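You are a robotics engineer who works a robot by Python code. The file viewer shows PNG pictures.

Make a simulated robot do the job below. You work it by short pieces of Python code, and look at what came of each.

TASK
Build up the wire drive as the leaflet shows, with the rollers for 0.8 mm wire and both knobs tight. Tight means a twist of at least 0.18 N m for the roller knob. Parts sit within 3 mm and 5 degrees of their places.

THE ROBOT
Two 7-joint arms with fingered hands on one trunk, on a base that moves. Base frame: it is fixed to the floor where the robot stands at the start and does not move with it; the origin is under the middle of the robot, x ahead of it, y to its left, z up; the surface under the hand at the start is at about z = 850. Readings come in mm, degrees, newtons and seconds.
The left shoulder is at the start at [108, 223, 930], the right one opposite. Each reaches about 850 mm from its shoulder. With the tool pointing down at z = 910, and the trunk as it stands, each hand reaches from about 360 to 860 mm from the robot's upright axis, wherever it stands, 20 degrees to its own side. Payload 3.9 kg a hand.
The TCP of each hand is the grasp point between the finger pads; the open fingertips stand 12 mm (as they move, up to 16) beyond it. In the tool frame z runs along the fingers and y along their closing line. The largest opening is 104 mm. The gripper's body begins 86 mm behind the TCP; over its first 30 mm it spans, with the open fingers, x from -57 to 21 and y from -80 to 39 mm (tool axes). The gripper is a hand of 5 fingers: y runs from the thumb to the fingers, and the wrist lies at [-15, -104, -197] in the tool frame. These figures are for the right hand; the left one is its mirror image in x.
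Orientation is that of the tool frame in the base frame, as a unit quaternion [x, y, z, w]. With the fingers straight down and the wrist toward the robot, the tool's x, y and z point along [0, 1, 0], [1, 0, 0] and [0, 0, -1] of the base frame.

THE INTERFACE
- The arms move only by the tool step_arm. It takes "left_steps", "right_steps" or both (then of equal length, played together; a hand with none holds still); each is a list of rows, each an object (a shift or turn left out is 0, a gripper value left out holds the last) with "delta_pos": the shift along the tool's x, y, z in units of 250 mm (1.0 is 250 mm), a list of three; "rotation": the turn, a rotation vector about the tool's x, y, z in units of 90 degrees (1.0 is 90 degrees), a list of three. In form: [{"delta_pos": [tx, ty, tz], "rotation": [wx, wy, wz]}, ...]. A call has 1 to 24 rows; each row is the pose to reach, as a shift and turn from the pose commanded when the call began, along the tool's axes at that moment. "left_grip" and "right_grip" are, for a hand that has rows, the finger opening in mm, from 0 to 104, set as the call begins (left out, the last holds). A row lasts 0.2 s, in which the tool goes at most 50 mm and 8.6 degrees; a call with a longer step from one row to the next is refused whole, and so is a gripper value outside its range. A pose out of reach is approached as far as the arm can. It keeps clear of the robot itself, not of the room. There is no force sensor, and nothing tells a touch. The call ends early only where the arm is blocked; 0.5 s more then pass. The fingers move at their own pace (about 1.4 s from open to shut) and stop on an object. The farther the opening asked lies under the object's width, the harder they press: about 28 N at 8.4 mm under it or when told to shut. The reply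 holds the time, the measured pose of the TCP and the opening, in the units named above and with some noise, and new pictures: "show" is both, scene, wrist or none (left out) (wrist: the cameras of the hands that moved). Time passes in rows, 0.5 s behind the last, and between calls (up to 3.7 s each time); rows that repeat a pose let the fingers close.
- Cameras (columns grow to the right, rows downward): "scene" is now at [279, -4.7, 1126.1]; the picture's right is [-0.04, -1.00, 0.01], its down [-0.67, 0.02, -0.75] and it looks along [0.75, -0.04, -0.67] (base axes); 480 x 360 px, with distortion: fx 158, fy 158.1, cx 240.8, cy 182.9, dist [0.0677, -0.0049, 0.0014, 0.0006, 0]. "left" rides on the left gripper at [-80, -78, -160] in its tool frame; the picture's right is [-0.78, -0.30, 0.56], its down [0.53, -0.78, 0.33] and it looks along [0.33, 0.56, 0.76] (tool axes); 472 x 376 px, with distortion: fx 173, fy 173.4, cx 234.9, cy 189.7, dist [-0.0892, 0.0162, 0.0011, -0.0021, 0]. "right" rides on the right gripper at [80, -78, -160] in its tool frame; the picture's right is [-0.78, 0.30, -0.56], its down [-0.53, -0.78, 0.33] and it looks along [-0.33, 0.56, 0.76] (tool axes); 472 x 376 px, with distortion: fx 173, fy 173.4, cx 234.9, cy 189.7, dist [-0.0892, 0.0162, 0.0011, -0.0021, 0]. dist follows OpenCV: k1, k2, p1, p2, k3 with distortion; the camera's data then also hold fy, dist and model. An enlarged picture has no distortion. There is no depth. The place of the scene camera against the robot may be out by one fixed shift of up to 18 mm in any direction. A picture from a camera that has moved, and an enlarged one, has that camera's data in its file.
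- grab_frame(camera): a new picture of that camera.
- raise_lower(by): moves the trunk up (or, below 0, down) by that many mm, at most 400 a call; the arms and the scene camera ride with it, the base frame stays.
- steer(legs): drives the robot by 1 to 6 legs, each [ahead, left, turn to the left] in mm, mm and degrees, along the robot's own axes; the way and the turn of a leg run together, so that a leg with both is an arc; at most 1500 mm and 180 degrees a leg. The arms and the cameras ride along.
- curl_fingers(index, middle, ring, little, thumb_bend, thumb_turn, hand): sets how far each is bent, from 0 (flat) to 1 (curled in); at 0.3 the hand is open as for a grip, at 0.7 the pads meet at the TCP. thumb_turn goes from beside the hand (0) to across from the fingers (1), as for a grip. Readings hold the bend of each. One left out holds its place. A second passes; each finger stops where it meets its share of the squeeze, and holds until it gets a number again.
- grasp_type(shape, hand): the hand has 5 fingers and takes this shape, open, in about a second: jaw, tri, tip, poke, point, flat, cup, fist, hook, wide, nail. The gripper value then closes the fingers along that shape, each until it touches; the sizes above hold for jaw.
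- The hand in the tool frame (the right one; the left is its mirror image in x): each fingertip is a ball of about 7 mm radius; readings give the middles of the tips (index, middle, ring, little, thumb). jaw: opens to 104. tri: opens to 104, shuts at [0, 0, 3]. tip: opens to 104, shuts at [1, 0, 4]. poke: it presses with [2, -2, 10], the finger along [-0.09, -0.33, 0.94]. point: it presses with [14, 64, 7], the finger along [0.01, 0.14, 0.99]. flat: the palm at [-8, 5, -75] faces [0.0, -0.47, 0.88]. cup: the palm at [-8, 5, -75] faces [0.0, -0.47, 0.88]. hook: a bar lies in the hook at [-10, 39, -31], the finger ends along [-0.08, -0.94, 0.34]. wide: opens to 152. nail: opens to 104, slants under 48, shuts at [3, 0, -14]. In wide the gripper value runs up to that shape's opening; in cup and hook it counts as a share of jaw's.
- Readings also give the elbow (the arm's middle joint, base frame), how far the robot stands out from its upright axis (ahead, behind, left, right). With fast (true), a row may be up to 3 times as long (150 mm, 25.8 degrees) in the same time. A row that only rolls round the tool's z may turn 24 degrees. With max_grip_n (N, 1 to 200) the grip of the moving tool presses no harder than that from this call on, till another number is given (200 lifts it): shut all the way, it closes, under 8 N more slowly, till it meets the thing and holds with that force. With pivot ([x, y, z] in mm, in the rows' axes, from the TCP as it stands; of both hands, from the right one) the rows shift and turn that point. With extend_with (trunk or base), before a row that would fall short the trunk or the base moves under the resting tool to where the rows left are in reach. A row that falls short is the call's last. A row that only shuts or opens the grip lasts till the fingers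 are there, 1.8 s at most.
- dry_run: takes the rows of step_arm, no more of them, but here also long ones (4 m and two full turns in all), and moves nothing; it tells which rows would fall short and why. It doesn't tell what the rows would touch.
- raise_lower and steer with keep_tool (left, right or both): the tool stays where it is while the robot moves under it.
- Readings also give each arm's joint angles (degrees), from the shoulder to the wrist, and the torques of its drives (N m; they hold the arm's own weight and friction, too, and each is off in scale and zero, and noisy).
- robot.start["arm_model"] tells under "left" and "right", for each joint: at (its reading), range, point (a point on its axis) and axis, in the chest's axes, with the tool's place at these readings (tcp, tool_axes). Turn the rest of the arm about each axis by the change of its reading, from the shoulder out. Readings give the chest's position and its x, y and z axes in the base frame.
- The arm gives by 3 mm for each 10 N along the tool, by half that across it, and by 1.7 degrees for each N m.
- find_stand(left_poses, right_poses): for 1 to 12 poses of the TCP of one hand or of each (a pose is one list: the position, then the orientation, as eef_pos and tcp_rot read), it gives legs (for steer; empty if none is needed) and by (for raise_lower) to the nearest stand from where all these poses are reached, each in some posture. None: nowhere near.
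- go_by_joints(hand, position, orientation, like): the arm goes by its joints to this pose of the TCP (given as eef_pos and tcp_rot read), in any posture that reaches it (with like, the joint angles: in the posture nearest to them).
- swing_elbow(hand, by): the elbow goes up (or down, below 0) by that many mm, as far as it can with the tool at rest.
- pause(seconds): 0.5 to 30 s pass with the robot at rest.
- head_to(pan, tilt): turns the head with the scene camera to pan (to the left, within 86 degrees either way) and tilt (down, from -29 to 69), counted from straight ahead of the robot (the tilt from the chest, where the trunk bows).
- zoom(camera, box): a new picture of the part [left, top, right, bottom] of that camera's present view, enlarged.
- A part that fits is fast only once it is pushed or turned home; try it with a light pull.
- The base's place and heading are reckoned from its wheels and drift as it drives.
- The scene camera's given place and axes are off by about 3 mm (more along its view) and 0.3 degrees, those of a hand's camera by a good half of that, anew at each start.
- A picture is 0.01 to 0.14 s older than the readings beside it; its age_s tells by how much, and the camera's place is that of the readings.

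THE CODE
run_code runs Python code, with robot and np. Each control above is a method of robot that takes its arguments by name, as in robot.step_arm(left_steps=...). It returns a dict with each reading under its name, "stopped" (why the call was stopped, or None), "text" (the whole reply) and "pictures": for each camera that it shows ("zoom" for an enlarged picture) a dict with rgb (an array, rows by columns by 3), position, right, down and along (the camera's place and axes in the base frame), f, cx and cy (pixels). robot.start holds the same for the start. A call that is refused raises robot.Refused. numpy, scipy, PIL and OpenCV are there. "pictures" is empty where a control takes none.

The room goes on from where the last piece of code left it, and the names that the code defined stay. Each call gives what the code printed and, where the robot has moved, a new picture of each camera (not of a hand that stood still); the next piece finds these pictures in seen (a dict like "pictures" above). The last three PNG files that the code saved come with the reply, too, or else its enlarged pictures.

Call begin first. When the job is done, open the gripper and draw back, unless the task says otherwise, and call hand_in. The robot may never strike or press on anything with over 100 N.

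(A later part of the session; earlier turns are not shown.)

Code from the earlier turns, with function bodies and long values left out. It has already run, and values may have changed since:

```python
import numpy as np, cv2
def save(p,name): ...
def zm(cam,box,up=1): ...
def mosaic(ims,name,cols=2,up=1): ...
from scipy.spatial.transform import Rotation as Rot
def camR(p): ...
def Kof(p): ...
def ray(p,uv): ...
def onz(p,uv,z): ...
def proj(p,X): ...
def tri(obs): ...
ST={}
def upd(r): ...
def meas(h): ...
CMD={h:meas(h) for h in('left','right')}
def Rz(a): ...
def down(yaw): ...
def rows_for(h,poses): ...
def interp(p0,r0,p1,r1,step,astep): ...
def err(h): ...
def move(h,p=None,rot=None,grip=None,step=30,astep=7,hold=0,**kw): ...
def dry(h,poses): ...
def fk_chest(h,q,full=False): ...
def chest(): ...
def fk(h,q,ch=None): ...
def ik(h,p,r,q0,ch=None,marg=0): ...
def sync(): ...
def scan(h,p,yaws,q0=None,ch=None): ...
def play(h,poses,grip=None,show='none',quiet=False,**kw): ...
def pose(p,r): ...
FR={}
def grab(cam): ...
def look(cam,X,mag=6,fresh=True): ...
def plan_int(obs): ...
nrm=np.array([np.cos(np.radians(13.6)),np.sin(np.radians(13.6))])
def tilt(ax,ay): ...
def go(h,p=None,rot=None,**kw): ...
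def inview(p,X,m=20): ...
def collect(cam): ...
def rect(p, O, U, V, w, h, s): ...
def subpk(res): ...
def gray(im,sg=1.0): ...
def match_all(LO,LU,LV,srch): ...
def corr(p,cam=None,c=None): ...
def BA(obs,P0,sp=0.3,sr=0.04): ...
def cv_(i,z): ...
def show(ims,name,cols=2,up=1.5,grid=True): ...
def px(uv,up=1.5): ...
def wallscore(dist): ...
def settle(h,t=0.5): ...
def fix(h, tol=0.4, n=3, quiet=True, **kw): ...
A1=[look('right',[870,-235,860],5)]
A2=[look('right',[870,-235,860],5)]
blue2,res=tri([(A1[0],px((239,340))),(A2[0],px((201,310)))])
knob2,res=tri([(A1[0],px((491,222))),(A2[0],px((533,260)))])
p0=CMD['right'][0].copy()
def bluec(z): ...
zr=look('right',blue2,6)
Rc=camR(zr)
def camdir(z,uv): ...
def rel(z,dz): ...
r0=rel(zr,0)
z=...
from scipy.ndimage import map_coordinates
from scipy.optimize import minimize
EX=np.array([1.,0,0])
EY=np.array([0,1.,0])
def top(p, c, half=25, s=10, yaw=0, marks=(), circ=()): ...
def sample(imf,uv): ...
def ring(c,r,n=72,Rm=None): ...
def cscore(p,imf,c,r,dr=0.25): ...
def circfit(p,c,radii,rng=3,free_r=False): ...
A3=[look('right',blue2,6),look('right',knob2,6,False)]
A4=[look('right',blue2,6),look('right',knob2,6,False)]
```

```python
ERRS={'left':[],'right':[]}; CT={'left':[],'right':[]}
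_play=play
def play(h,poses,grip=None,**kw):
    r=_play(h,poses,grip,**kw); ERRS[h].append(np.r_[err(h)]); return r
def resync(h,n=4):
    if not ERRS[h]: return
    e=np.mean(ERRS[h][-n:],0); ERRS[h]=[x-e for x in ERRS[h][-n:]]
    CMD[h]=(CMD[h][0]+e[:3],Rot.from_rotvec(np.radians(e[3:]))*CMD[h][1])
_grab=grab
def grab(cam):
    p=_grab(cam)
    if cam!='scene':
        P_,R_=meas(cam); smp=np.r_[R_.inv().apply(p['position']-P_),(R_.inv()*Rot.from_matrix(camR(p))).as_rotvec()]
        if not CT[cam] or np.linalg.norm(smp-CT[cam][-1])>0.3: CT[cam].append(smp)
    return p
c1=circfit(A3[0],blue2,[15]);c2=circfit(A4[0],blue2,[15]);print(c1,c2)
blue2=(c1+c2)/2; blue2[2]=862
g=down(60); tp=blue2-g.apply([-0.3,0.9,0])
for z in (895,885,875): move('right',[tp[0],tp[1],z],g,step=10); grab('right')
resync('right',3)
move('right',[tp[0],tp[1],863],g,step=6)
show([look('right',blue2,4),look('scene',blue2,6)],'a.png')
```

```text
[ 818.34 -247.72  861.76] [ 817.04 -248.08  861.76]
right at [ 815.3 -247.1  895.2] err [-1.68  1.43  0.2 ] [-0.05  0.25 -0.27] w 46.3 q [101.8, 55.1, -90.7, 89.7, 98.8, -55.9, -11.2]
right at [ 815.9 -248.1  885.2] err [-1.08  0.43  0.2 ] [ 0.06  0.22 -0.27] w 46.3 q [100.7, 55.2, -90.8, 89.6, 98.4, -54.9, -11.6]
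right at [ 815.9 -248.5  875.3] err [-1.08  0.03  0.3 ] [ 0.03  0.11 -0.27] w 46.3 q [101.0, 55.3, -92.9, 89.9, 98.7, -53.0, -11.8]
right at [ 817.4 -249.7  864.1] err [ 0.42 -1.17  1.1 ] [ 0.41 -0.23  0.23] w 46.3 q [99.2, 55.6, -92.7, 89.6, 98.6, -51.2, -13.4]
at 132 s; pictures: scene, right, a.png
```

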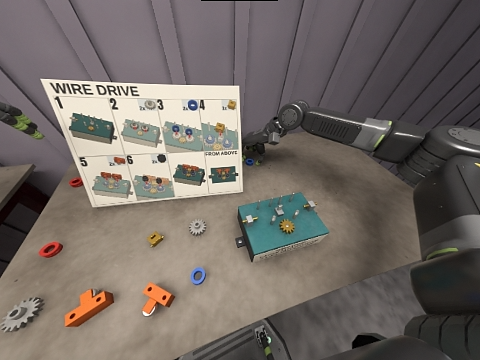

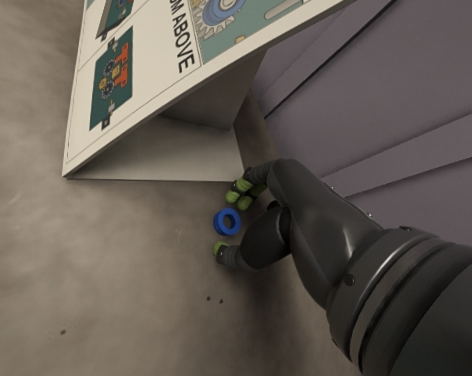

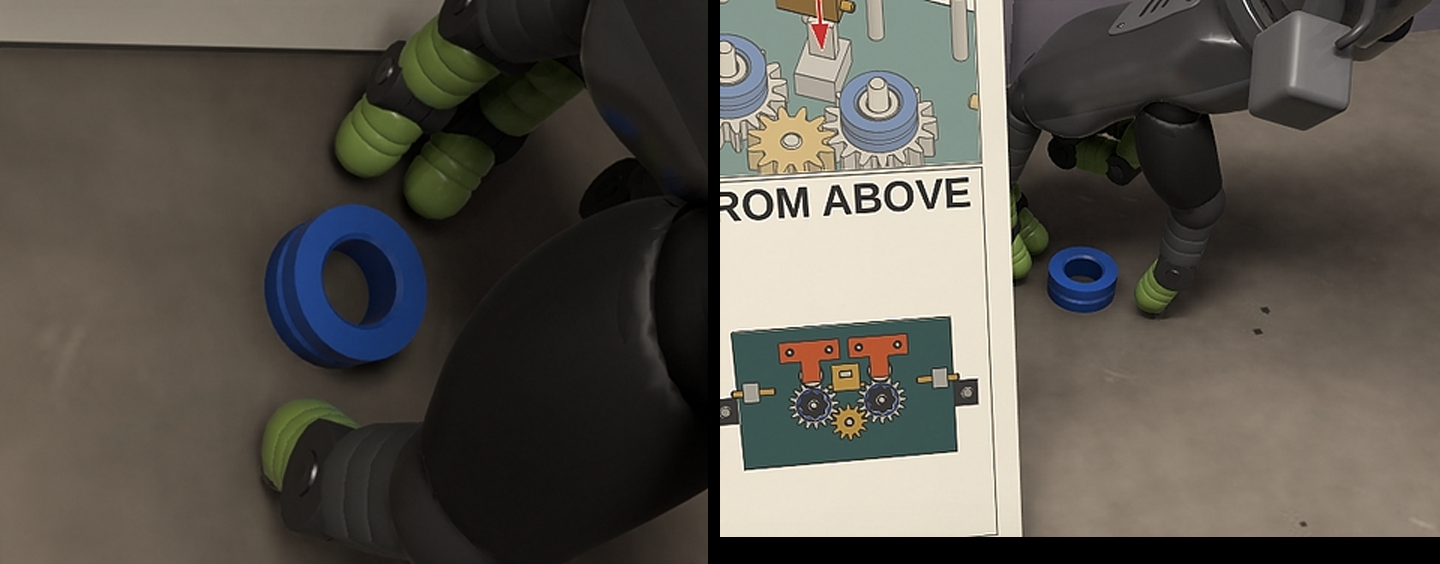

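```python
move('right',[tp[0],tp[1],861.5],g)
move('right',grip=0,max_grip_n=10,hold=2); print(ST['right_fingertips'])
a=look('right',blue2,5)
move('right',[tp[0],tp[1],890],g,step=8); print(ST['right_fingertips'])
b=look('right',CMD['right'][0],5); c=look('scene',CMD['right'][0],6)
show([a,b,c],'a.png',3,1.1)
```

```text
right at [ 817.8 -248.5  861.9] err [0.82 0.03 0.4 ] [ 0.41 -0.23  0.23] w 46.7 q [99.0, 55.5, -92.7, 89.6, 98.5, -51.1, -13.3]
right at [ 818.  -248.5  862.3] err [1.02 0.03 0.8 ] [ 0.41 -0.23  0.2 ] w 21.6 q [99.0, 55.5, -92.7, 89.5, 98.5, -51.1, -13.4]
[[8.9, 15.0, 3.8], [-9.4, 15.2, 3.0], [-25.6, -7.4, -60.9], [-36.1, -8.0, -66.3], [0.0, -21.3, 3.5]]
right at [ 817.  -250.9  889.7] err [ 0.02 -2.37 -0.3 ] [ 0.41 -0.23  0.2 ] w 20.9 q [101.4, 55.7, -91.0, 89.7, 99.4, -54.7, -12.7]
[[9.2, 15.3, 5.3], [-8.7, 15.2, 4.8], [-25.3, -5.1, -65.9], [-37.0, -6.4, -69.9], [0.0, -21.3, 3.5]]
at 135 s; pictures: scene, right, a.png
```

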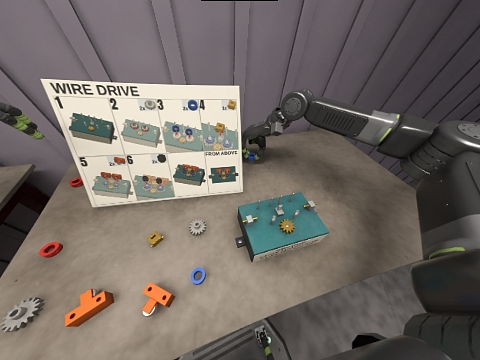

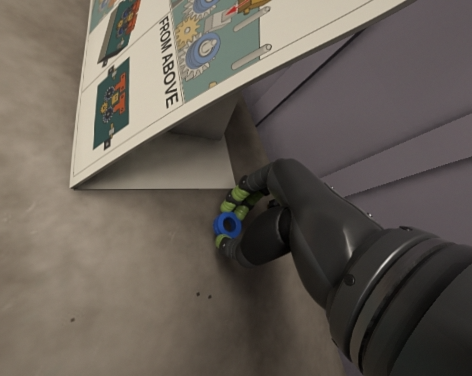

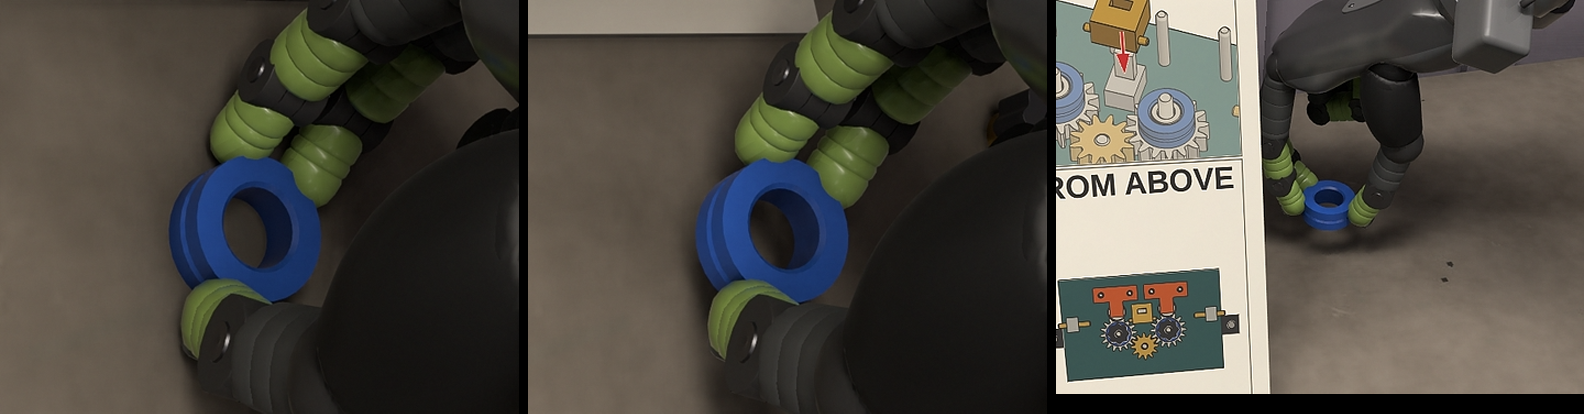

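```python
go('right',[810,-380,900],down(60),step=20,quiet=True)
kv=[look('right',knob2,6)]
go('right',[660,-490,900],down(45),step=25,quiet=True)
move('right',[660,-490,872],step=8); move('right',[660,-490,861.5],step=4,hold=1)
a=look('right',CMD['right'][0],5)
move('right',grip=46,hold=3,quiet=True)
move('right',[660,-490,920],step=12)
b=look('right',[660,-490,860],5)
blue2=circfit(b,[659,-491,862],[15],5); print(blue2)
show([a,b,kv[0]],'a.png',3,1.1)
```

```text
right at [ 661.2 -492.1  869.3] err [ 1.2 -2.1 -2.7] [ 0.32 -0.13  0.33] w 19.1 q [98.4, 106.3, -89.0, 118.3, 103.2, -55.4, -21.4]
right at [ 660.8 -491.6  862.2] err [ 0.8 -1.6  0.7] [ 0.19 -0.45  0.44] w 19.1 q [97.7, 106.3, -90.0, 118.5, 102.7, -53.6, -21.8]
right at [ 660.7 -493.   918.9] err [ 0.7 -3.  -1.1] [ 0.27 -0.24  0.33] w 46.3 q [100.0, 105.5, -80.7, 117.6, 106.0, -63.9, -18.8]
[ 663.4  -490.37  862.  ]
at 146 s; pictures: scene, right, a.png
```

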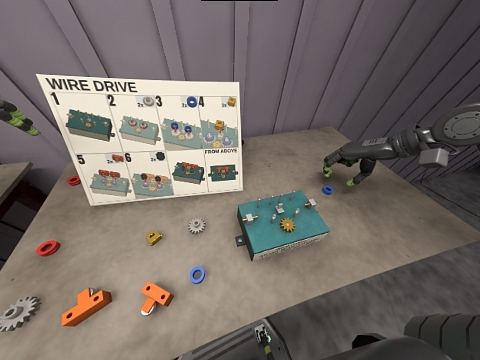

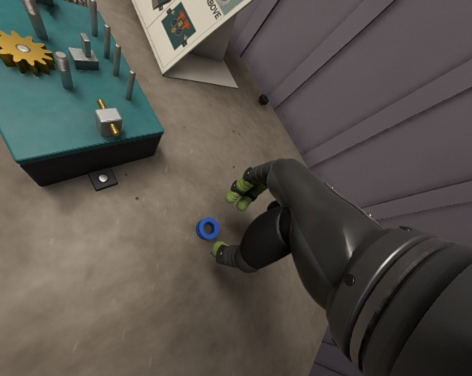

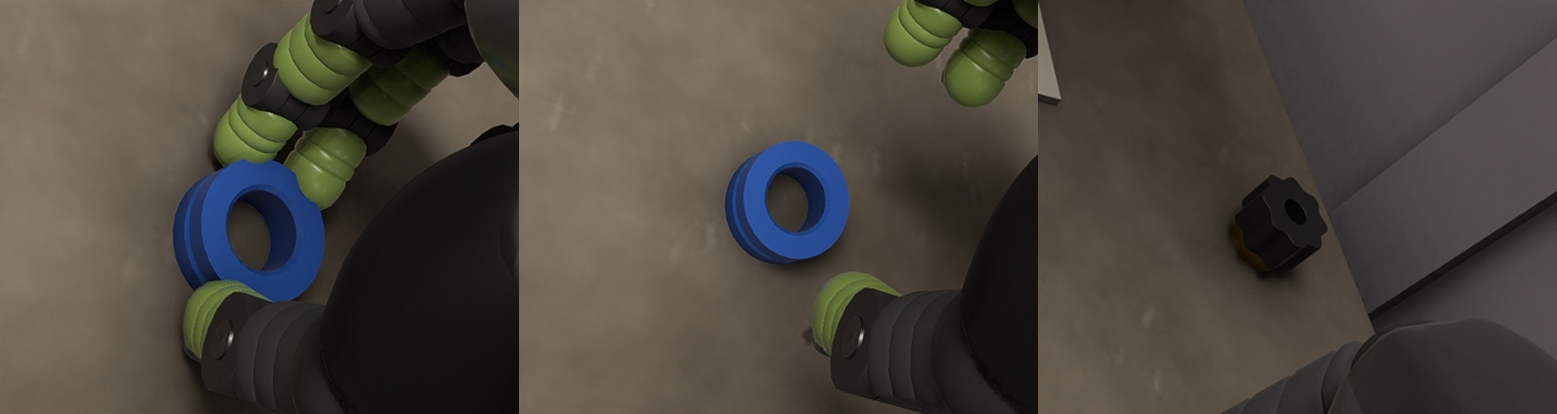

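```python
knob2,res=tri([(A1[0],px((491,222))),(A2[0],px((533,260))),(kv[0],px((258,210),1.1))]);print(knob2,res,knob2[:2]@nrm)
kk=look('right',knob2,6)
# hand model: spheres (x,y,z,r) in the right tool frame, tri shape, opening w
def handmodel(w,h='right'):
    S=[];y=w/2+7
    def seg(a,b,r0,r1,n=5):
        for t in np.linspace(0,1,n): S.append(np.r_[np.array(a)*(1-t)+np.array(b)*t,r0*(1-t)+r1*t])
    for x in(9,-9):
        seg((x,y,4),(x,y*0.6+28,-38),7.5,11); seg((x,y*0.6+28,-38),(x,28,-88),11,13)
    seg((-27,30,-88),(-27,32,-45),12,11);seg((-27,32,-45),(-25,-7,-55),11,8);seg((-45,25,-92),(-46,25,-55),12,11);seg((-46,25,-55),(-37,-8,-62),11,8)
    seg((0,-y,3),(0,-y*0.6-28,-40),7.5,12);seg((0,-y*0.6-28,-40),(0,-55,-100),12,20)
    for x in(-45,-27,-9,9): seg((x,27,-98),(x,-68,-140),13,18,6)
    S+= [[-15,-104,-197,52],[-15,-80,-160,45],[80,-78,-160,30],[50,-95,-185,20]]
    S=np.array(S,float)
    if h=='left': S[:,0]*=-1
    return S
LC=np.array([[670,-209,855],[820,-195.5,1115],[783,223,1115],[633,209,855.]])
def leafdist(X):
    u=LC[3]-LC[0];v=LC[1]-LC[0];lu=np.linalg.norm(u);lv=np.linalg.norm(v);u=u/lu;v=v/lv
    d=X-LC[0];q=LC[0]+np.clip(d@u,0,lu)[:,None]*u+np.clip(d@v,0,lv)[:,None]*v
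    return np.linalg.norm(X-q,axis=1)-4
def clear(h,p,r,w):
    S=handmodel(w,h);X=r.apply(S[:,:3])+p
    return (910-X[:,:2]@nrm-S[:,3]).min(),(leafdist(X)-S[:,3]).min(),(X[:,2]-S[:,3]-850).min()
tw=np.array([-nrm[1],nrm[0],0])  # along the wall, to the left
def lean(a): return Rot.from_rotvec(-tw*np.radians(a))
q0=np.array([101.8,55.1,-90.7,89.7,98.8,-55.9,-11.2])
for yaw in(45,60,75,90,105):
    for a_ in(0,10,20):
        r=lean(a_)*down(yaw);p=np.r_[knob2[:2],866]
        q,e=ik('right',p,r,q0,marg=3); print(yaw,a_,np.round(clear('right',p,r,40)),q.round(),round(e,1))
show([top(A1[0],knob2,20),top(A2[0],knob2,20),top(kv[0],knob2,20),top(kk,knob2,20)],'a.png',4,1)
```

```text
[ 931.39 -221.82  870.31] [0.48 0.58 0.69] 853.1126704961976
45 0 [-3. 15.  4.] [ 99.  37. -92.  58.  97. -53. -10.] 0.0
45 10 [11.  8.  2.] [ 98.  43. -93.  70.  87. -42.  -2.] 0.0
45 20 [19.  6. -2.] [ 93.  48. -89.  79.  70. -33.   8.] 0.0
60 0 [-7. 35.  4.] [ 97.  33. -85.  47. 107. -60. -35.] 0.0
60 10 [ 6. 32.  2.] [ 95.  41. -87.  62. 102. -48. -31.] 0.0
60 20 [17. 32. -1.] [ 94.  46. -88.  73.  94. -35. -26.] 0.0
75 0 [-9. 62.  4.] [ 96.  25. -80.  29. 112. -72. -60.] 0.0
75 10 [ 4. 60.  3.] [ 94.  36. -81.  51. 110. -59. -55.] 0.0
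75 20 [16. 61.  1.] [ 92.  43. -83.  64. 107. -46. -54.] 0.0
90 0 [-6. 90.  4.] [ 98.  15. -87.   7. 123. -83. -84.] 11.4
90 10 [ 6. 88.  4.] [ 94.  28. -77.  34. 114. -72. -77.] 0.0
90 20 [17. 88.  4.] [ 94.  38. -84.  53. 117. -57. -75.] 0.0
105 0 [-13. 117.   4.] [ 99.  15. -88.   7. 125. -89. -96.] 30.8
105 10 [ 11. 113.   3.] [  99.   15.  -90.    7.  127.  -85. -102.] 6.4
105 20 [ 22. 112.   1.] [ 95.  31. -80.  39. 117. -71. -93.] 0.0
at 146 s; pictures: a.png
```

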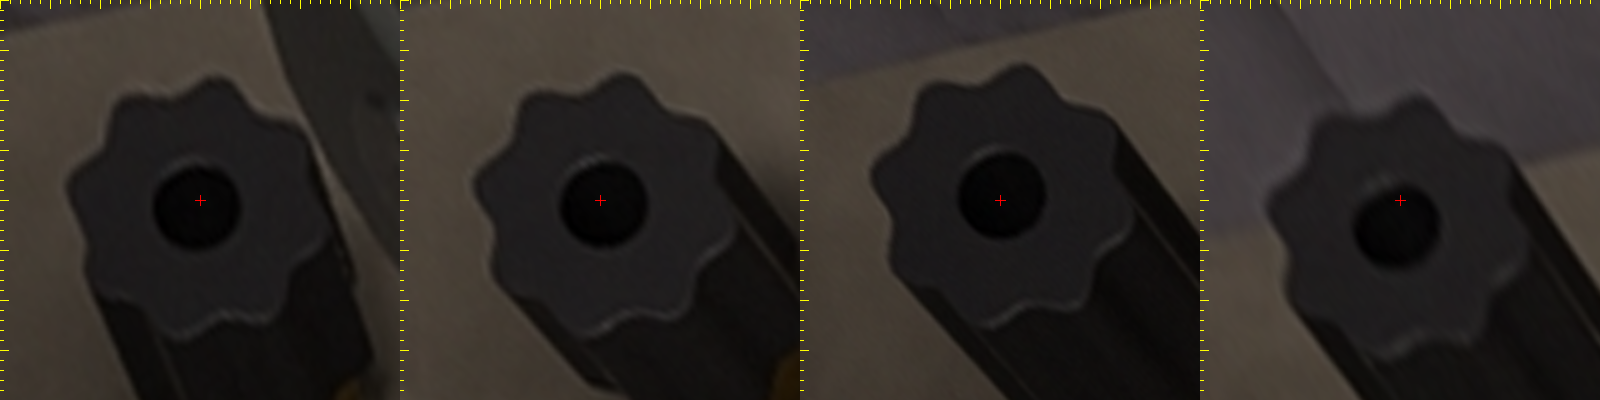

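```python
g=lean(22)*down(85)
tp=np.r_[knob2[:2],863.5]-g.apply([0,-1,3.5]); print(tp,clear('right',tp,g,40),g.apply([[9,18,4],[-9,18,4],[0,-20,3]])+tp)
pre=tp-g.apply([0,0,45]); pre2=pre+[-40,-110,20]
for a_,b_ in ((pre2,pre),(pre,tp)): print([np.round(clear('right',a_+(b_-a_)*t,g,42)) for t in(0,.5,1)])
go('right',[700,-470,950],down(55),quiet=True)
if go('right',pre2,g,grip=42,step=25) and go('right',pre,g,step=12):
    resync('right',2)
    a=look('right',knob2,6); b=look('scene',pre+[0,0,40],4)
    c=circfit(a,knob2,[4.4],3); print(c)
    show([top(a,knob2,20,12),b,FR['right']],'a.png',3,1.1)
```

```text
[ 930.18 -221.14  866.86] (np.float64(19.689977139716007), np.float64(78.07141101041069), np.float64(3.3570011596279983)) [[ 924.44 -202.03  862.11]
 [ 941.16 -203.89  868.5 ]
 [ 929.98 -240.69  861.69]]
[array([101., 113.,  65.]), array([69., 84., 55.]), array([37., 74., 45.])]
[array([37., 74., 45.]), array([28., 75., 24.]), array([20., 78.,  3.])]
right at [ 875.3 -336.   928.8] err [ 1.51 -0.89  0.21] [0.22 0.14 0.15] w 42.4 q [97.6, 62.6, -80.5, 78.4, 115.8, -58.0, -67.1]
right at [ 914.3 -225.5  908.7] err [ 0.51 -0.39  0.11] [0.1  0.03 0.12] w 42.4 q [97.1, 45.6, -82.6, 67.9, 110.7, -52.6, -61.5]
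[ 930.58 -221.46  870.31]
at 151 s; pictures: scene, right, a.png
```

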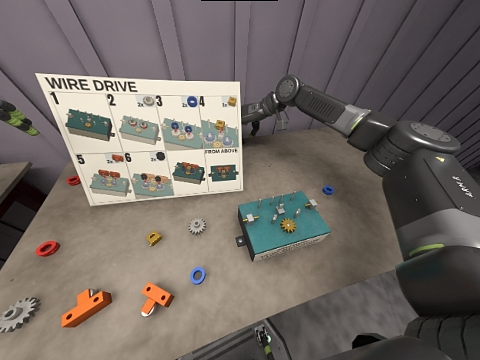

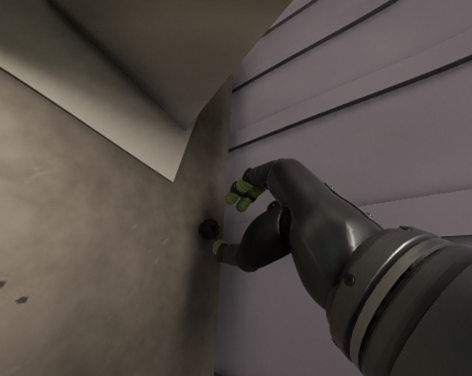

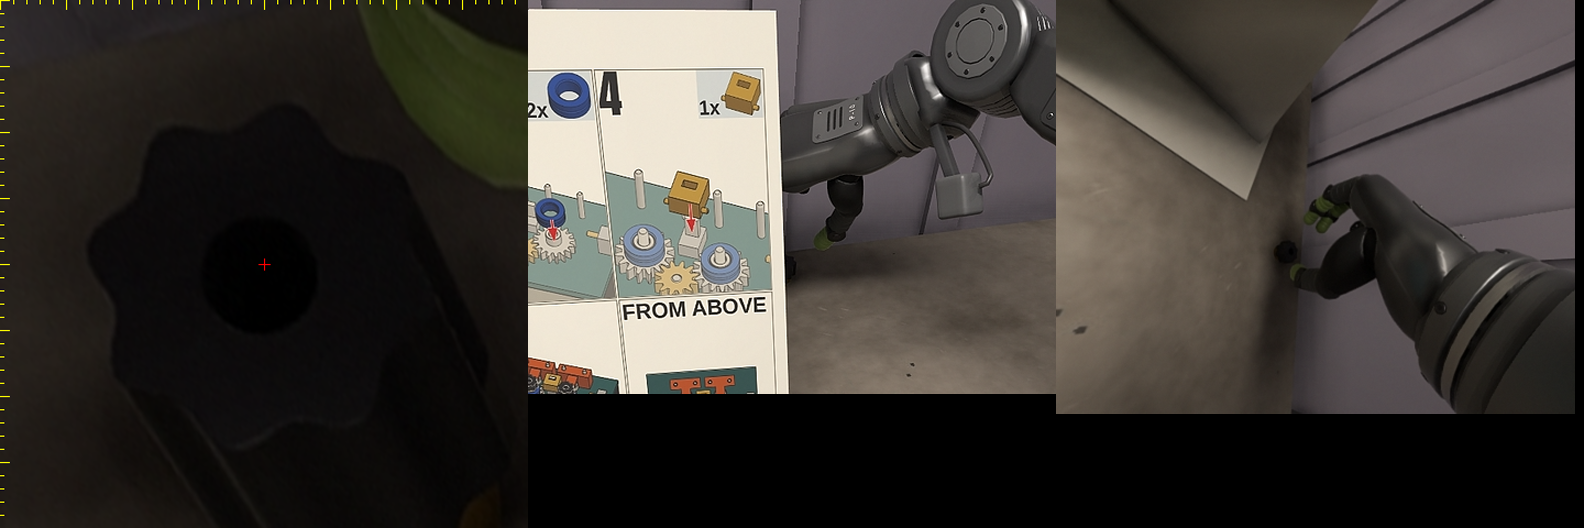

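```python
knob2[:2]=[930.9,-221.6]
tp=np.r_[knob2[:2],861.5]-g.apply([0,-1,3.5]); gk=g; tpk=tp.copy()
move('right',tp-g.apply([0,0,15]),g,step=10); move('right',tp,g,step=5,hold=1)
def bright(p,k=2.0): return np.clip(255*(p['rgb']/255.)**(1/k),0,255).astype(np.uint8)
a=look('right',knob2,5)
move('right',grip=0,max_grip_n=8,hold=2); print(ST['right_fingertips'])
b=look('right',knob2,5)
move('right',tp+[-5,-2,20],g,step=6); print(ST['right_fingertips'])
c=look('right',CMD['right'][0],5)
show([bright(a),bright(b),bright(c)],'a.png',3,1.1)
```

```text
right at [ 925.  -222.2  879.1] err [0.77 0.04 0.33] [0.1  0.03 0.12] w 42.4 q [93.5, 43.5, -81.7, 64.4, 110.9, -50.9, -64.8]
right at [ 929.4 -220.8  866.4] err [-0.29  0.12  1.54] [ 0.24 -0.1   0.02] w 42.4 q [92.0, 42.4, -81.1, 62.4, 111.1, -50.3, -66.6]
right at [ 928.9 -220.   864.8] err [-0.79  0.92 -0.06] [ 0.24 -0.1   0.02] w 19.9 q [92.0, 42.4, -81.1, 62.3, 111.1, -50.3, -66.7]
[[9.5, 15.1, 3.7], [-9.0, 16.8, 4.0], [-24.3, -7.0, -60.9], [-36.5, -7.4, -66.7], [0.1, -18.6, 3.0]]
right at [ 924.4 -222.5  886. ] err [-0.29  0.42  1.14] [ 0.26  0.04 -0.09] w 19.8 q [94.4, 43.6, -82.4, 64.2, 111.5, -51.1, -64.8]
[[9.5, 15.1, 3.7], [-9.0, 16.8, 4.0], [-25.3, -4.6, -64.7], [-37.3, -4.8, -70.0], [0.1, -18.6, 3.0]]
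at 158 s; pictures: scene, right, a.png
```

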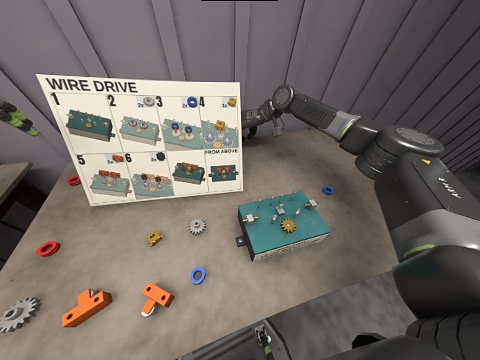

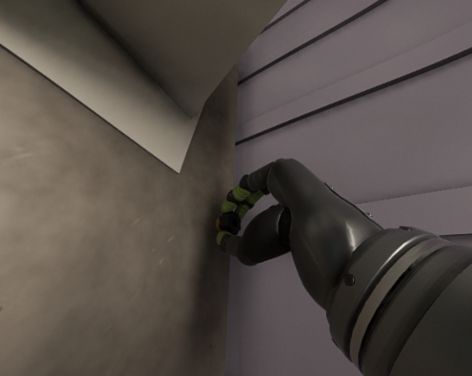

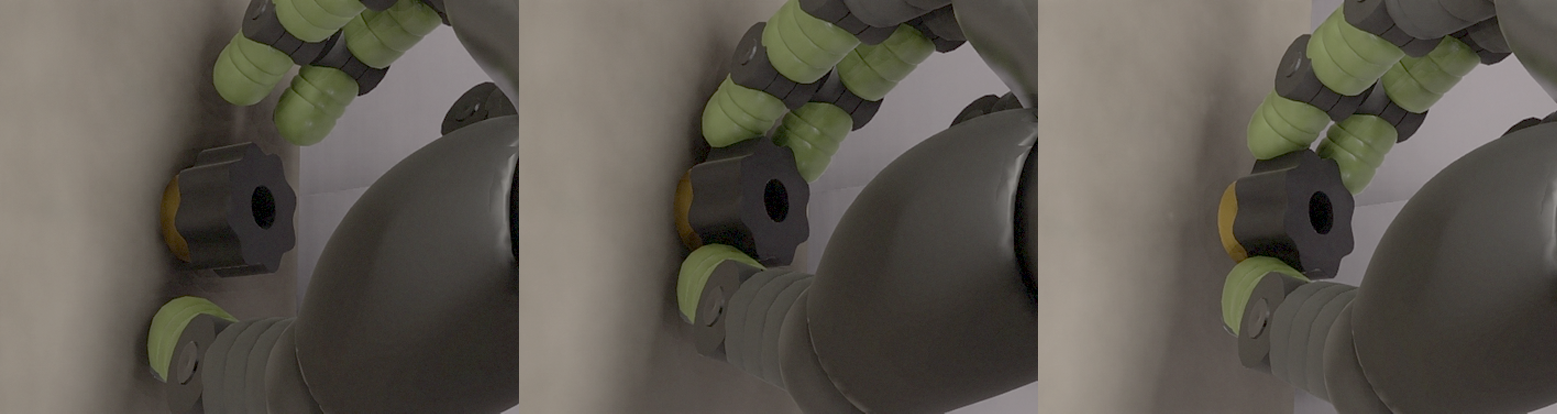

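```python
go('right',tp+[-45,-110,45],g,step=15,quiet=True)
g2=Rz(-25)*g
go('right',[740,-480,930],g2,step=20,quiet=True)
go('right',[740,-500,885],g2,step=15)
a=look('right',CMD['right'][0],6); b=look('scene',CMD['right'][0],6)
print(ST['right_fingertips'])
show([bright(a),bright(b,1.5)],'a.png',2,1.5)
```

```text
right at [ 739.4 -499.8  885.6] err [-0.6  0.2  0.6] [ 0.3  -0.28 -0.07] w 18.3 q [95.5, 101.7, -88.2, 111.9, 104.3, -41.8, -47.7]
[[9.8, 13.9, 3.4], [-8.1, 15.9, 2.2], [-25.6, -3.6, -65.7], [-37.3, -4.8, -70.0], [0.2, -18.3, 2.7]]
at 164 s; pictures: scene, right, a.png
```

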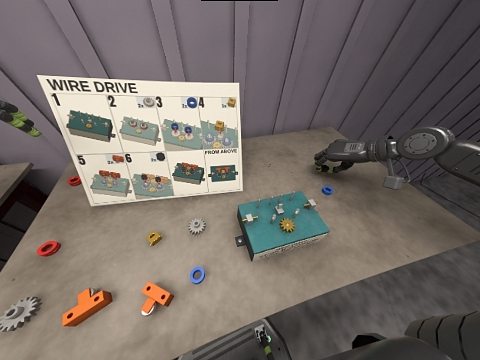

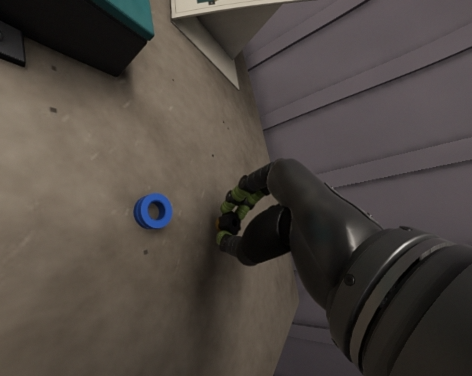

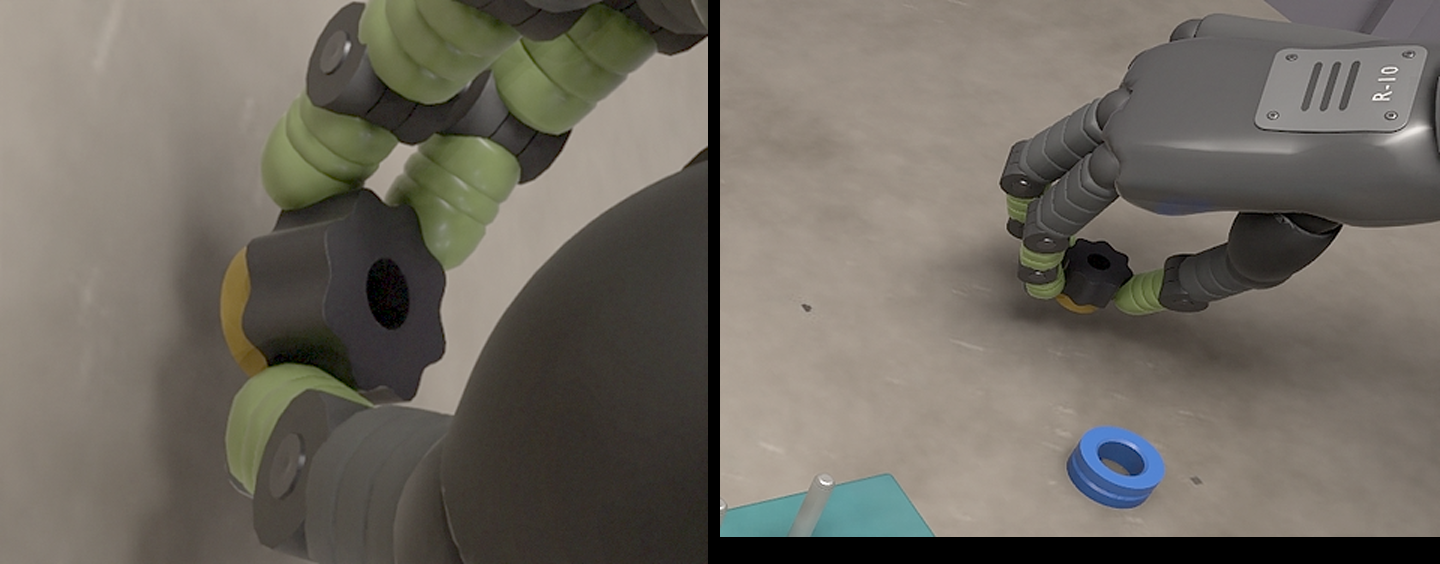

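```python
move('right',[740,-500,872],step=6); move('right',[740,-500,865],step=3,hold=1)
a=look('right',CMD['right'][0],6)
move('right',grip=42,hold=3,quiet=True)
move('right',np.array([740,-500,865])-g2.apply([0,0,55]),step=12)
b=look('right',[740,-500,865],6); c=look('scene',[740,-500,865],6)
show([bright(a),bright(b),c],'a.png',3,1.1)
```

```text
right at [ 740.3 -499.6  871.2] err [ 0.3  0.4 -0.8] [ 0.3  -0.28 -0.07] w 18.7 q [94.4, 101.5, -89.8, 111.6, 104.4, -39.3, -48.8]
right at [ 739.7 -500.   865.6] err [-0.3  0.   0.6] [ 0.28 -0.39 -0.07] w 19.0 q [93.7, 101.4, -90.5, 111.6, 104.2, -37.9, -49.2]
right at [ 718.7 -495.8  915.5] err [-1.1   0.13 -0.5 ] [ 0.28 -0.26  0.07] w 41.5 q [95.9, 104.6, -82.7, 116.0, 104.3, -46.6, -44.3]
at 170 s; pictures: scene, right, a.png
```

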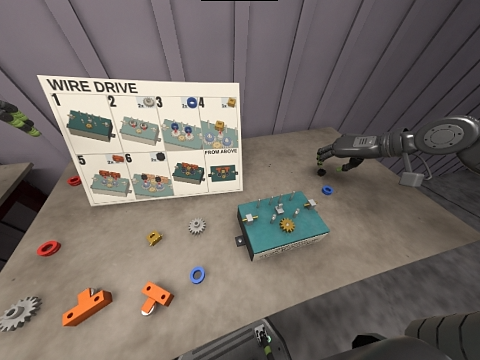

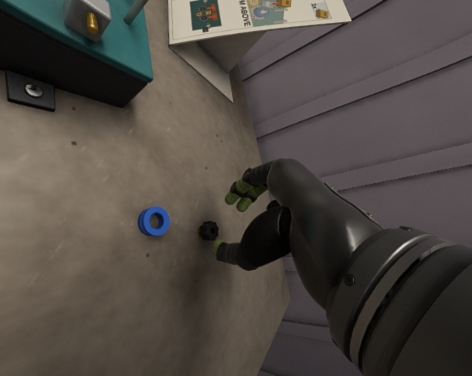

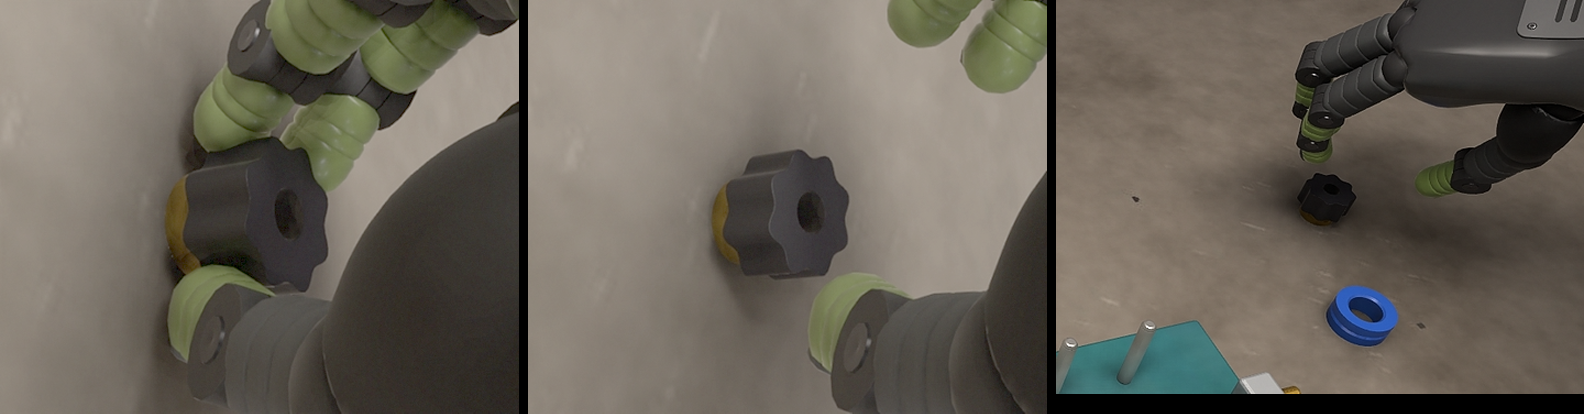

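```python
knob2=tri([(b,px((283,212),1.1)),(c,px((275,189),1.1))]);print(knob2);knob2=knob2[0]
go('right',[680,-450,1020],down(45),quiet=True)
resync('left',1); CMD['left']=meas('left')
go('left',[680,330,1000],down(-10),grip=42,quiet=True); K1=look('left',[780,300,865],5)
go('left',[720,370,960],down(-45),quiet=True); K2=look('left',[780,300,865],5)
print(ST['left_joint angles'])
show([bright(K1,1.4),bright(K2,1.4)],'a.png')
```

```text
(array([ 742.73, -502.3 ,  868.46]), array([0.28, 0.28]))
[104.1, 32.9, -68.3, 20.0, 104.0, -91.4, -71.1]
at 175 s; pictures: scene, right, left, a.png
```

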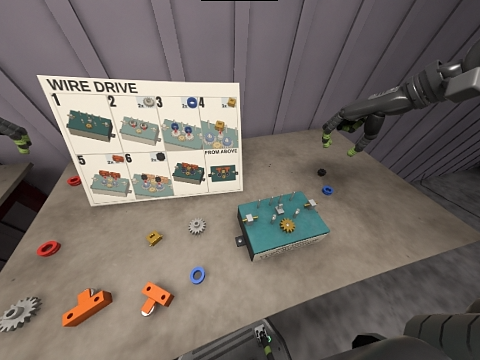

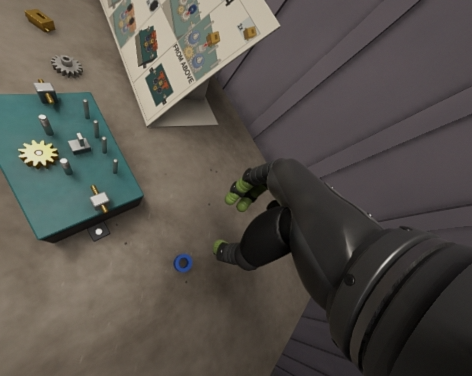

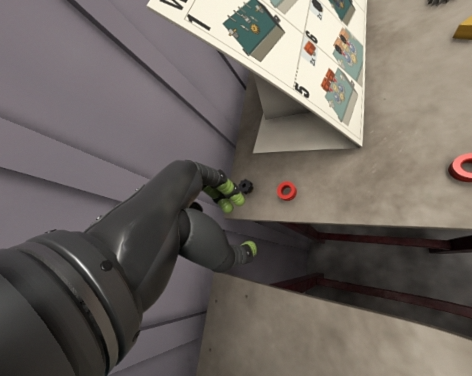

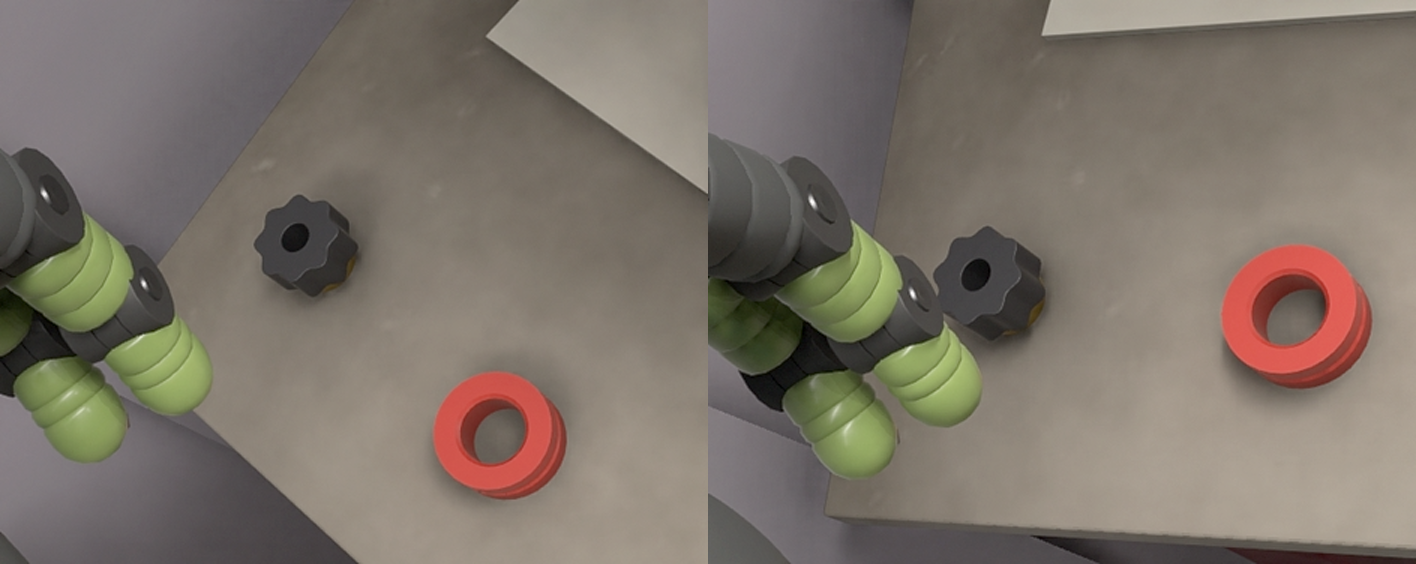

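```python
knob1,res=tri([(K1,px((295,237))),(K2,px((268,274)))]);print(knob1,res,knob1[:2]@nrm)
red1,res=tri([(K1,px((493,430))),(K2,px((581,308)))]);print(red1,res)
print(onz(K1,px((295,237)),870),onz(K2,px((268,274)),870))
knob1=(onz(K1,px((295,237)),870)+onz(K2,px((268,274)),870))/2
q0=np.array(ST['left_joint angles'])
def reddist(p,r,w):
    S=handmodel(w,'left');X=r.apply(S[:,:3])+p
    dr=np.maximum(np.linalg.norm(X[:,:2]-red1[:2],axis=1)-15,0);dz=np.maximum(X[:,2]-862,0)
    return (np.hypot(dr,dz)-S[:,3]).min()
for yaw in(-10,-25,-40,-55):
    for a_ in(0,10,20):
        r=lean(a_)*down(yaw);p=np.r_[knob1[:2],866]
        q,e=ik('left',p,r,q0,marg=3); print(yaw,a_,np.round(clear('left',p,r,40)),round(reddist(p,r,40)),q.round(),round(e,1))
```

```text
[800.44 302.84 869.99] [0.28 0.28] 849.2020561601472
[722.36 294.99 860.99] [0.26 0.26]
[800.08 302.79 870.  ] [800.78 302.82 870.  ]
-10 0 [ 5. -6.  4.] 27 [ 92.  35. -73.  49.  87. -60. -16.] 0.0
-10 10 [13.  0.  1.] 22 [ 85.  42. -68.  63.  78. -51. -10.] 0.0
-10 20 [21.  5. -3.] 16 [ 77.  46. -60.  72.  69. -42.  -6.] 0.0
-25 0 [-1. 22.  4.] 32 [ 93.  30. -71.  35.  98. -66. -42.] 0.0
-25 10 [12. 25.  2.] 28 [ 88.  39. -69.  53.  94. -55. -37.] 0.0
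-25 20 [23. 27. -2.] 22 [ 82.  45. -66.  64.  90. -44. -35.] 0.0
-40 0 [-4. 49.  4.] 39 [ 97.  18. -73.   7. 108. -76. -71.] 5.8
-40 10 [ 8. 51.  3.] 36 [ 90.  33. -67.  39. 103. -65. -61.] 0.0
-40 20 [20. 51.  0.] 31 [ 84.  41. -64.  54. 101. -53. -60.] 0.0
-55 0 [-4. 76.  4.] 46 [ 97.  18. -67.   7. 104. -82. -84.] 25.5
-55 10 [ 8. 76.  4.] 45 [ 96.  19. -65.   7. 106. -79. -90.] 2.4
-55 20 [20. 70.  2.] 41 [ 87.  35. -63.  41. 106. -66. -81.] 0.0
at 175 s; pictures: none, as the robot has not moved
```

```python
g=lean(17)*down(-42)
tp=np.r_[knob1[:2],862.5]-g.apply([0,-1,3.5]); print(tp,clear('left',tp,g,40),g.apply([[-9,18,4],[9,18,4],[0,-20,3]])+tp)
pre=tp-g.apply([0,0,45])
if go('left',pre+[-30,20,20],g,step=15) and go('left',pre,g,step=12):
    resync('left',3)
    a=look('left',knob1,6)
    c=circfit(a,knob1,[4.4],3); print(c)
    show([top(a,knob1,20,12),FR['left']],'a.png',2,1.1)
```

```text
[800.15 301.89 866.01] (np.float64(16.57150924370353), np.float64(53.983236759188074), np.float64(1.1834628644919576)) [[808.53 283.41 862.99]
 [819.94 296.63 867.33]
 [786.62 315.6  859.84]]
left at [756.7 317.8 930.4] err [-0.67 -1.    1.35] [ 0.14 -0.01 -0.29] w 41.0 q [92.0, 48.0, -67.8, 61.3, 105.0, -62.3, -56.0]
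left at [787.4 296.9 909.9] err [ 0.03 -1.9   0.85] [ 0.04 -0.06 -0.31] w 41.0 q [90.9, 42.2, -68.0, 55.8, 103.6, -60.2, -57.0]
[799.33 303.71 870.  ]
at 178 s; pictures: scene, left, a.png
```

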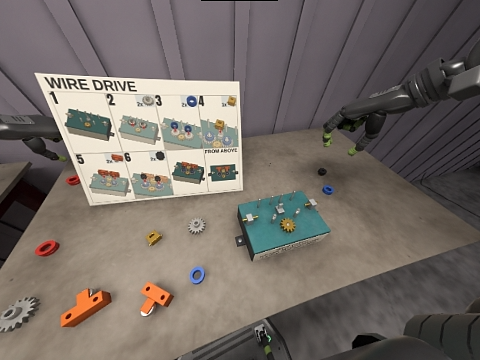

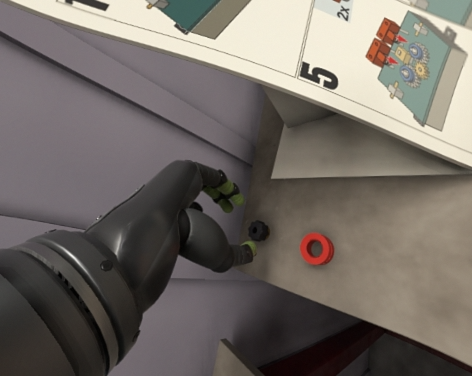

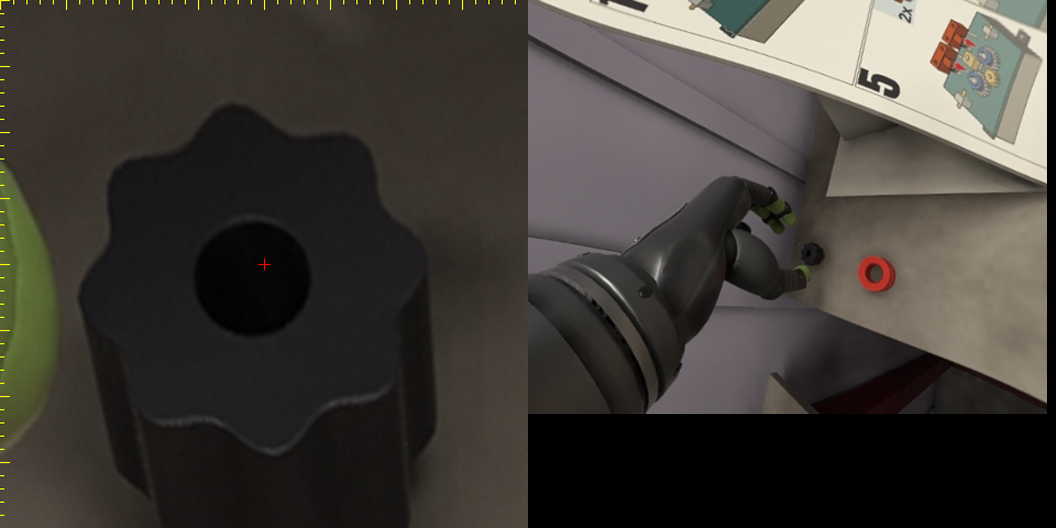

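```python
knob1[:2]=[800.0,303.2]
tp=np.r_[knob1[:2],862.5]-g.apply([0,-1,3.5]); gl=g
move('left',tp-g.apply([0,0,15]),g,step=10); move('left',tp,g,step=5,hold=1)
a=look('left',knob1,5)
move('left',grip=0,max_grip_n=8,hold=2); print(ST['left_fingertips'])
b=look('left',knob1,5)
move('left',tp+[-5,0,22],g,step=6); print(ST['left_fingertips'])
c=look('left',CMD['left'][0],5)
show([bright(a,1.5),bright(b,1.5),bright(c,1.5)],'a.png',3,1.1)
```

```text
left at [795.4 300.7 879.2] err [-0.06 -0.55 -1.16] [ 0.04 -0.06 -0.31] w 41.0 q [87.9, 40.2, -67.0, 52.2, 103.7, -58.4, -60.6]
left at [800.7 302.2 866.8] err [ 0.98 -0.08  0.79] [ 0.14 -0.03 -0.24] w 41.0 q [87.1, 38.8, -66.5, 49.7, 103.8, -57.9, -62.5]
left at [800.4 301.  865.9] err [ 0.68 -1.28 -0.11] [ 0.1   0.09 -0.29] w 15.7 q [86.9, 38.8, -66.6, 49.9, 103.8, -57.8, -62.4]
[[-8.3, 12.9, 4.5], [8.8, 14.9, 2.8], [25.0, -8.6, -60.8], [36.5, -8.2, -65.5], [0.3, -19.8, 3.1]]
left at [795.4 301.8 886.6] err [ 0.68 -0.48 -1.41] [ 0.1   0.09 -0.29] w 15.1 q [89.5, 40.6, -69.0, 52.4, 105.1, -58.4, -60.4]
[[-8.3, 12.9, 4.5], [9.4, 14.2, 3.8], [24.6, -4.5, -66.3], [37.1, -5.9, -71.3], [0.3, -19.8, 3.1]]
at 183 s; pictures: scene, left, a.png
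```

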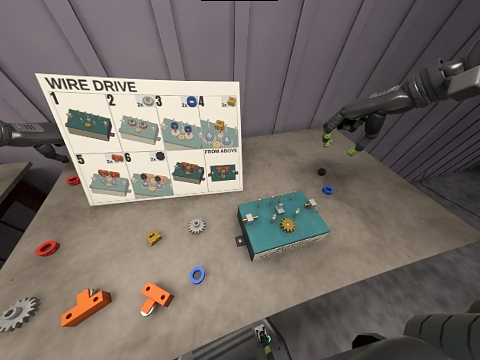

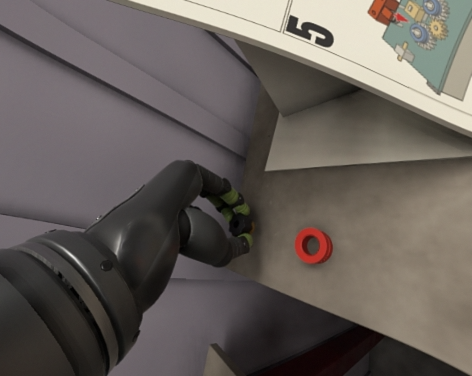

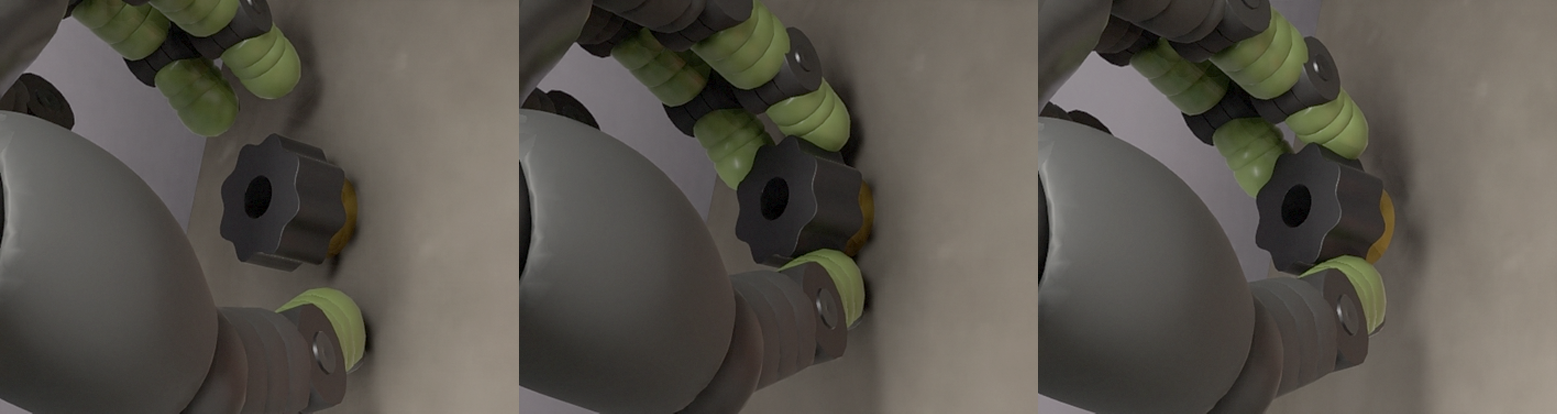

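```python
wps=[CMD['left'][0],np.array([740,330,915.]),np.array([580,310,930.]),np.array([540,115,920.]),np.array([540,115,880.])]
for a_,b_ in zip(wps,wps[1:]): print(np.min([clear('left',a_+(b_-a_)*t,g,20) for t in np.linspace(0,1,8)],0))
for w in wps[1:]:
    if not go('left',w,g,step=20,quiet=True): break
move('left',[540,115,872],step=5); move('left',[540,115,865.5],step=3,hold=1)
a=look('left',CMD['left'][0],6)
move('left',grip=42,hold=3,quiet=True)
move('left',np.array([540,115,865.5])-g.apply([0,0,55]),step=12)
b=look('left',[540,115,865],6); c=look('scene',[540,115,865],6)
show([bright(a),bright(b),c],'a.png',3,1.1)
```

```text
[21.76 57.9  24.84]
[68.43 57.86 51.82]
[228.65  69.43  56.82]
[313.38  74.89  16.82]
left at [540.5 114.5 868.7] err [ 0.5 -0.5 -3.3] [ 0.14 -0.01 -0.29] w 14.7 q [77.4, 75.0, -70.9, 136.6, 68.4, -47.0, 3.8]
left at [541.  114.2 866.7] err [ 1.  -0.8  1.2] [ 0.03 -0.08 -0.26] w 14.7 q [76.7, 74.9, -71.2, 136.6, 67.2, -46.4, 4.2]
left at [525.  109.7 916. ] err [ 0.63 -1.52 -2.1 ] [ 0.03 -0.08 -0.26] w 42.8 q [82.7, 76.7, -65.7, 139.6, 77.1, -52.8, 4.1]
at 196 s; pictures: scene, left, a.png
```

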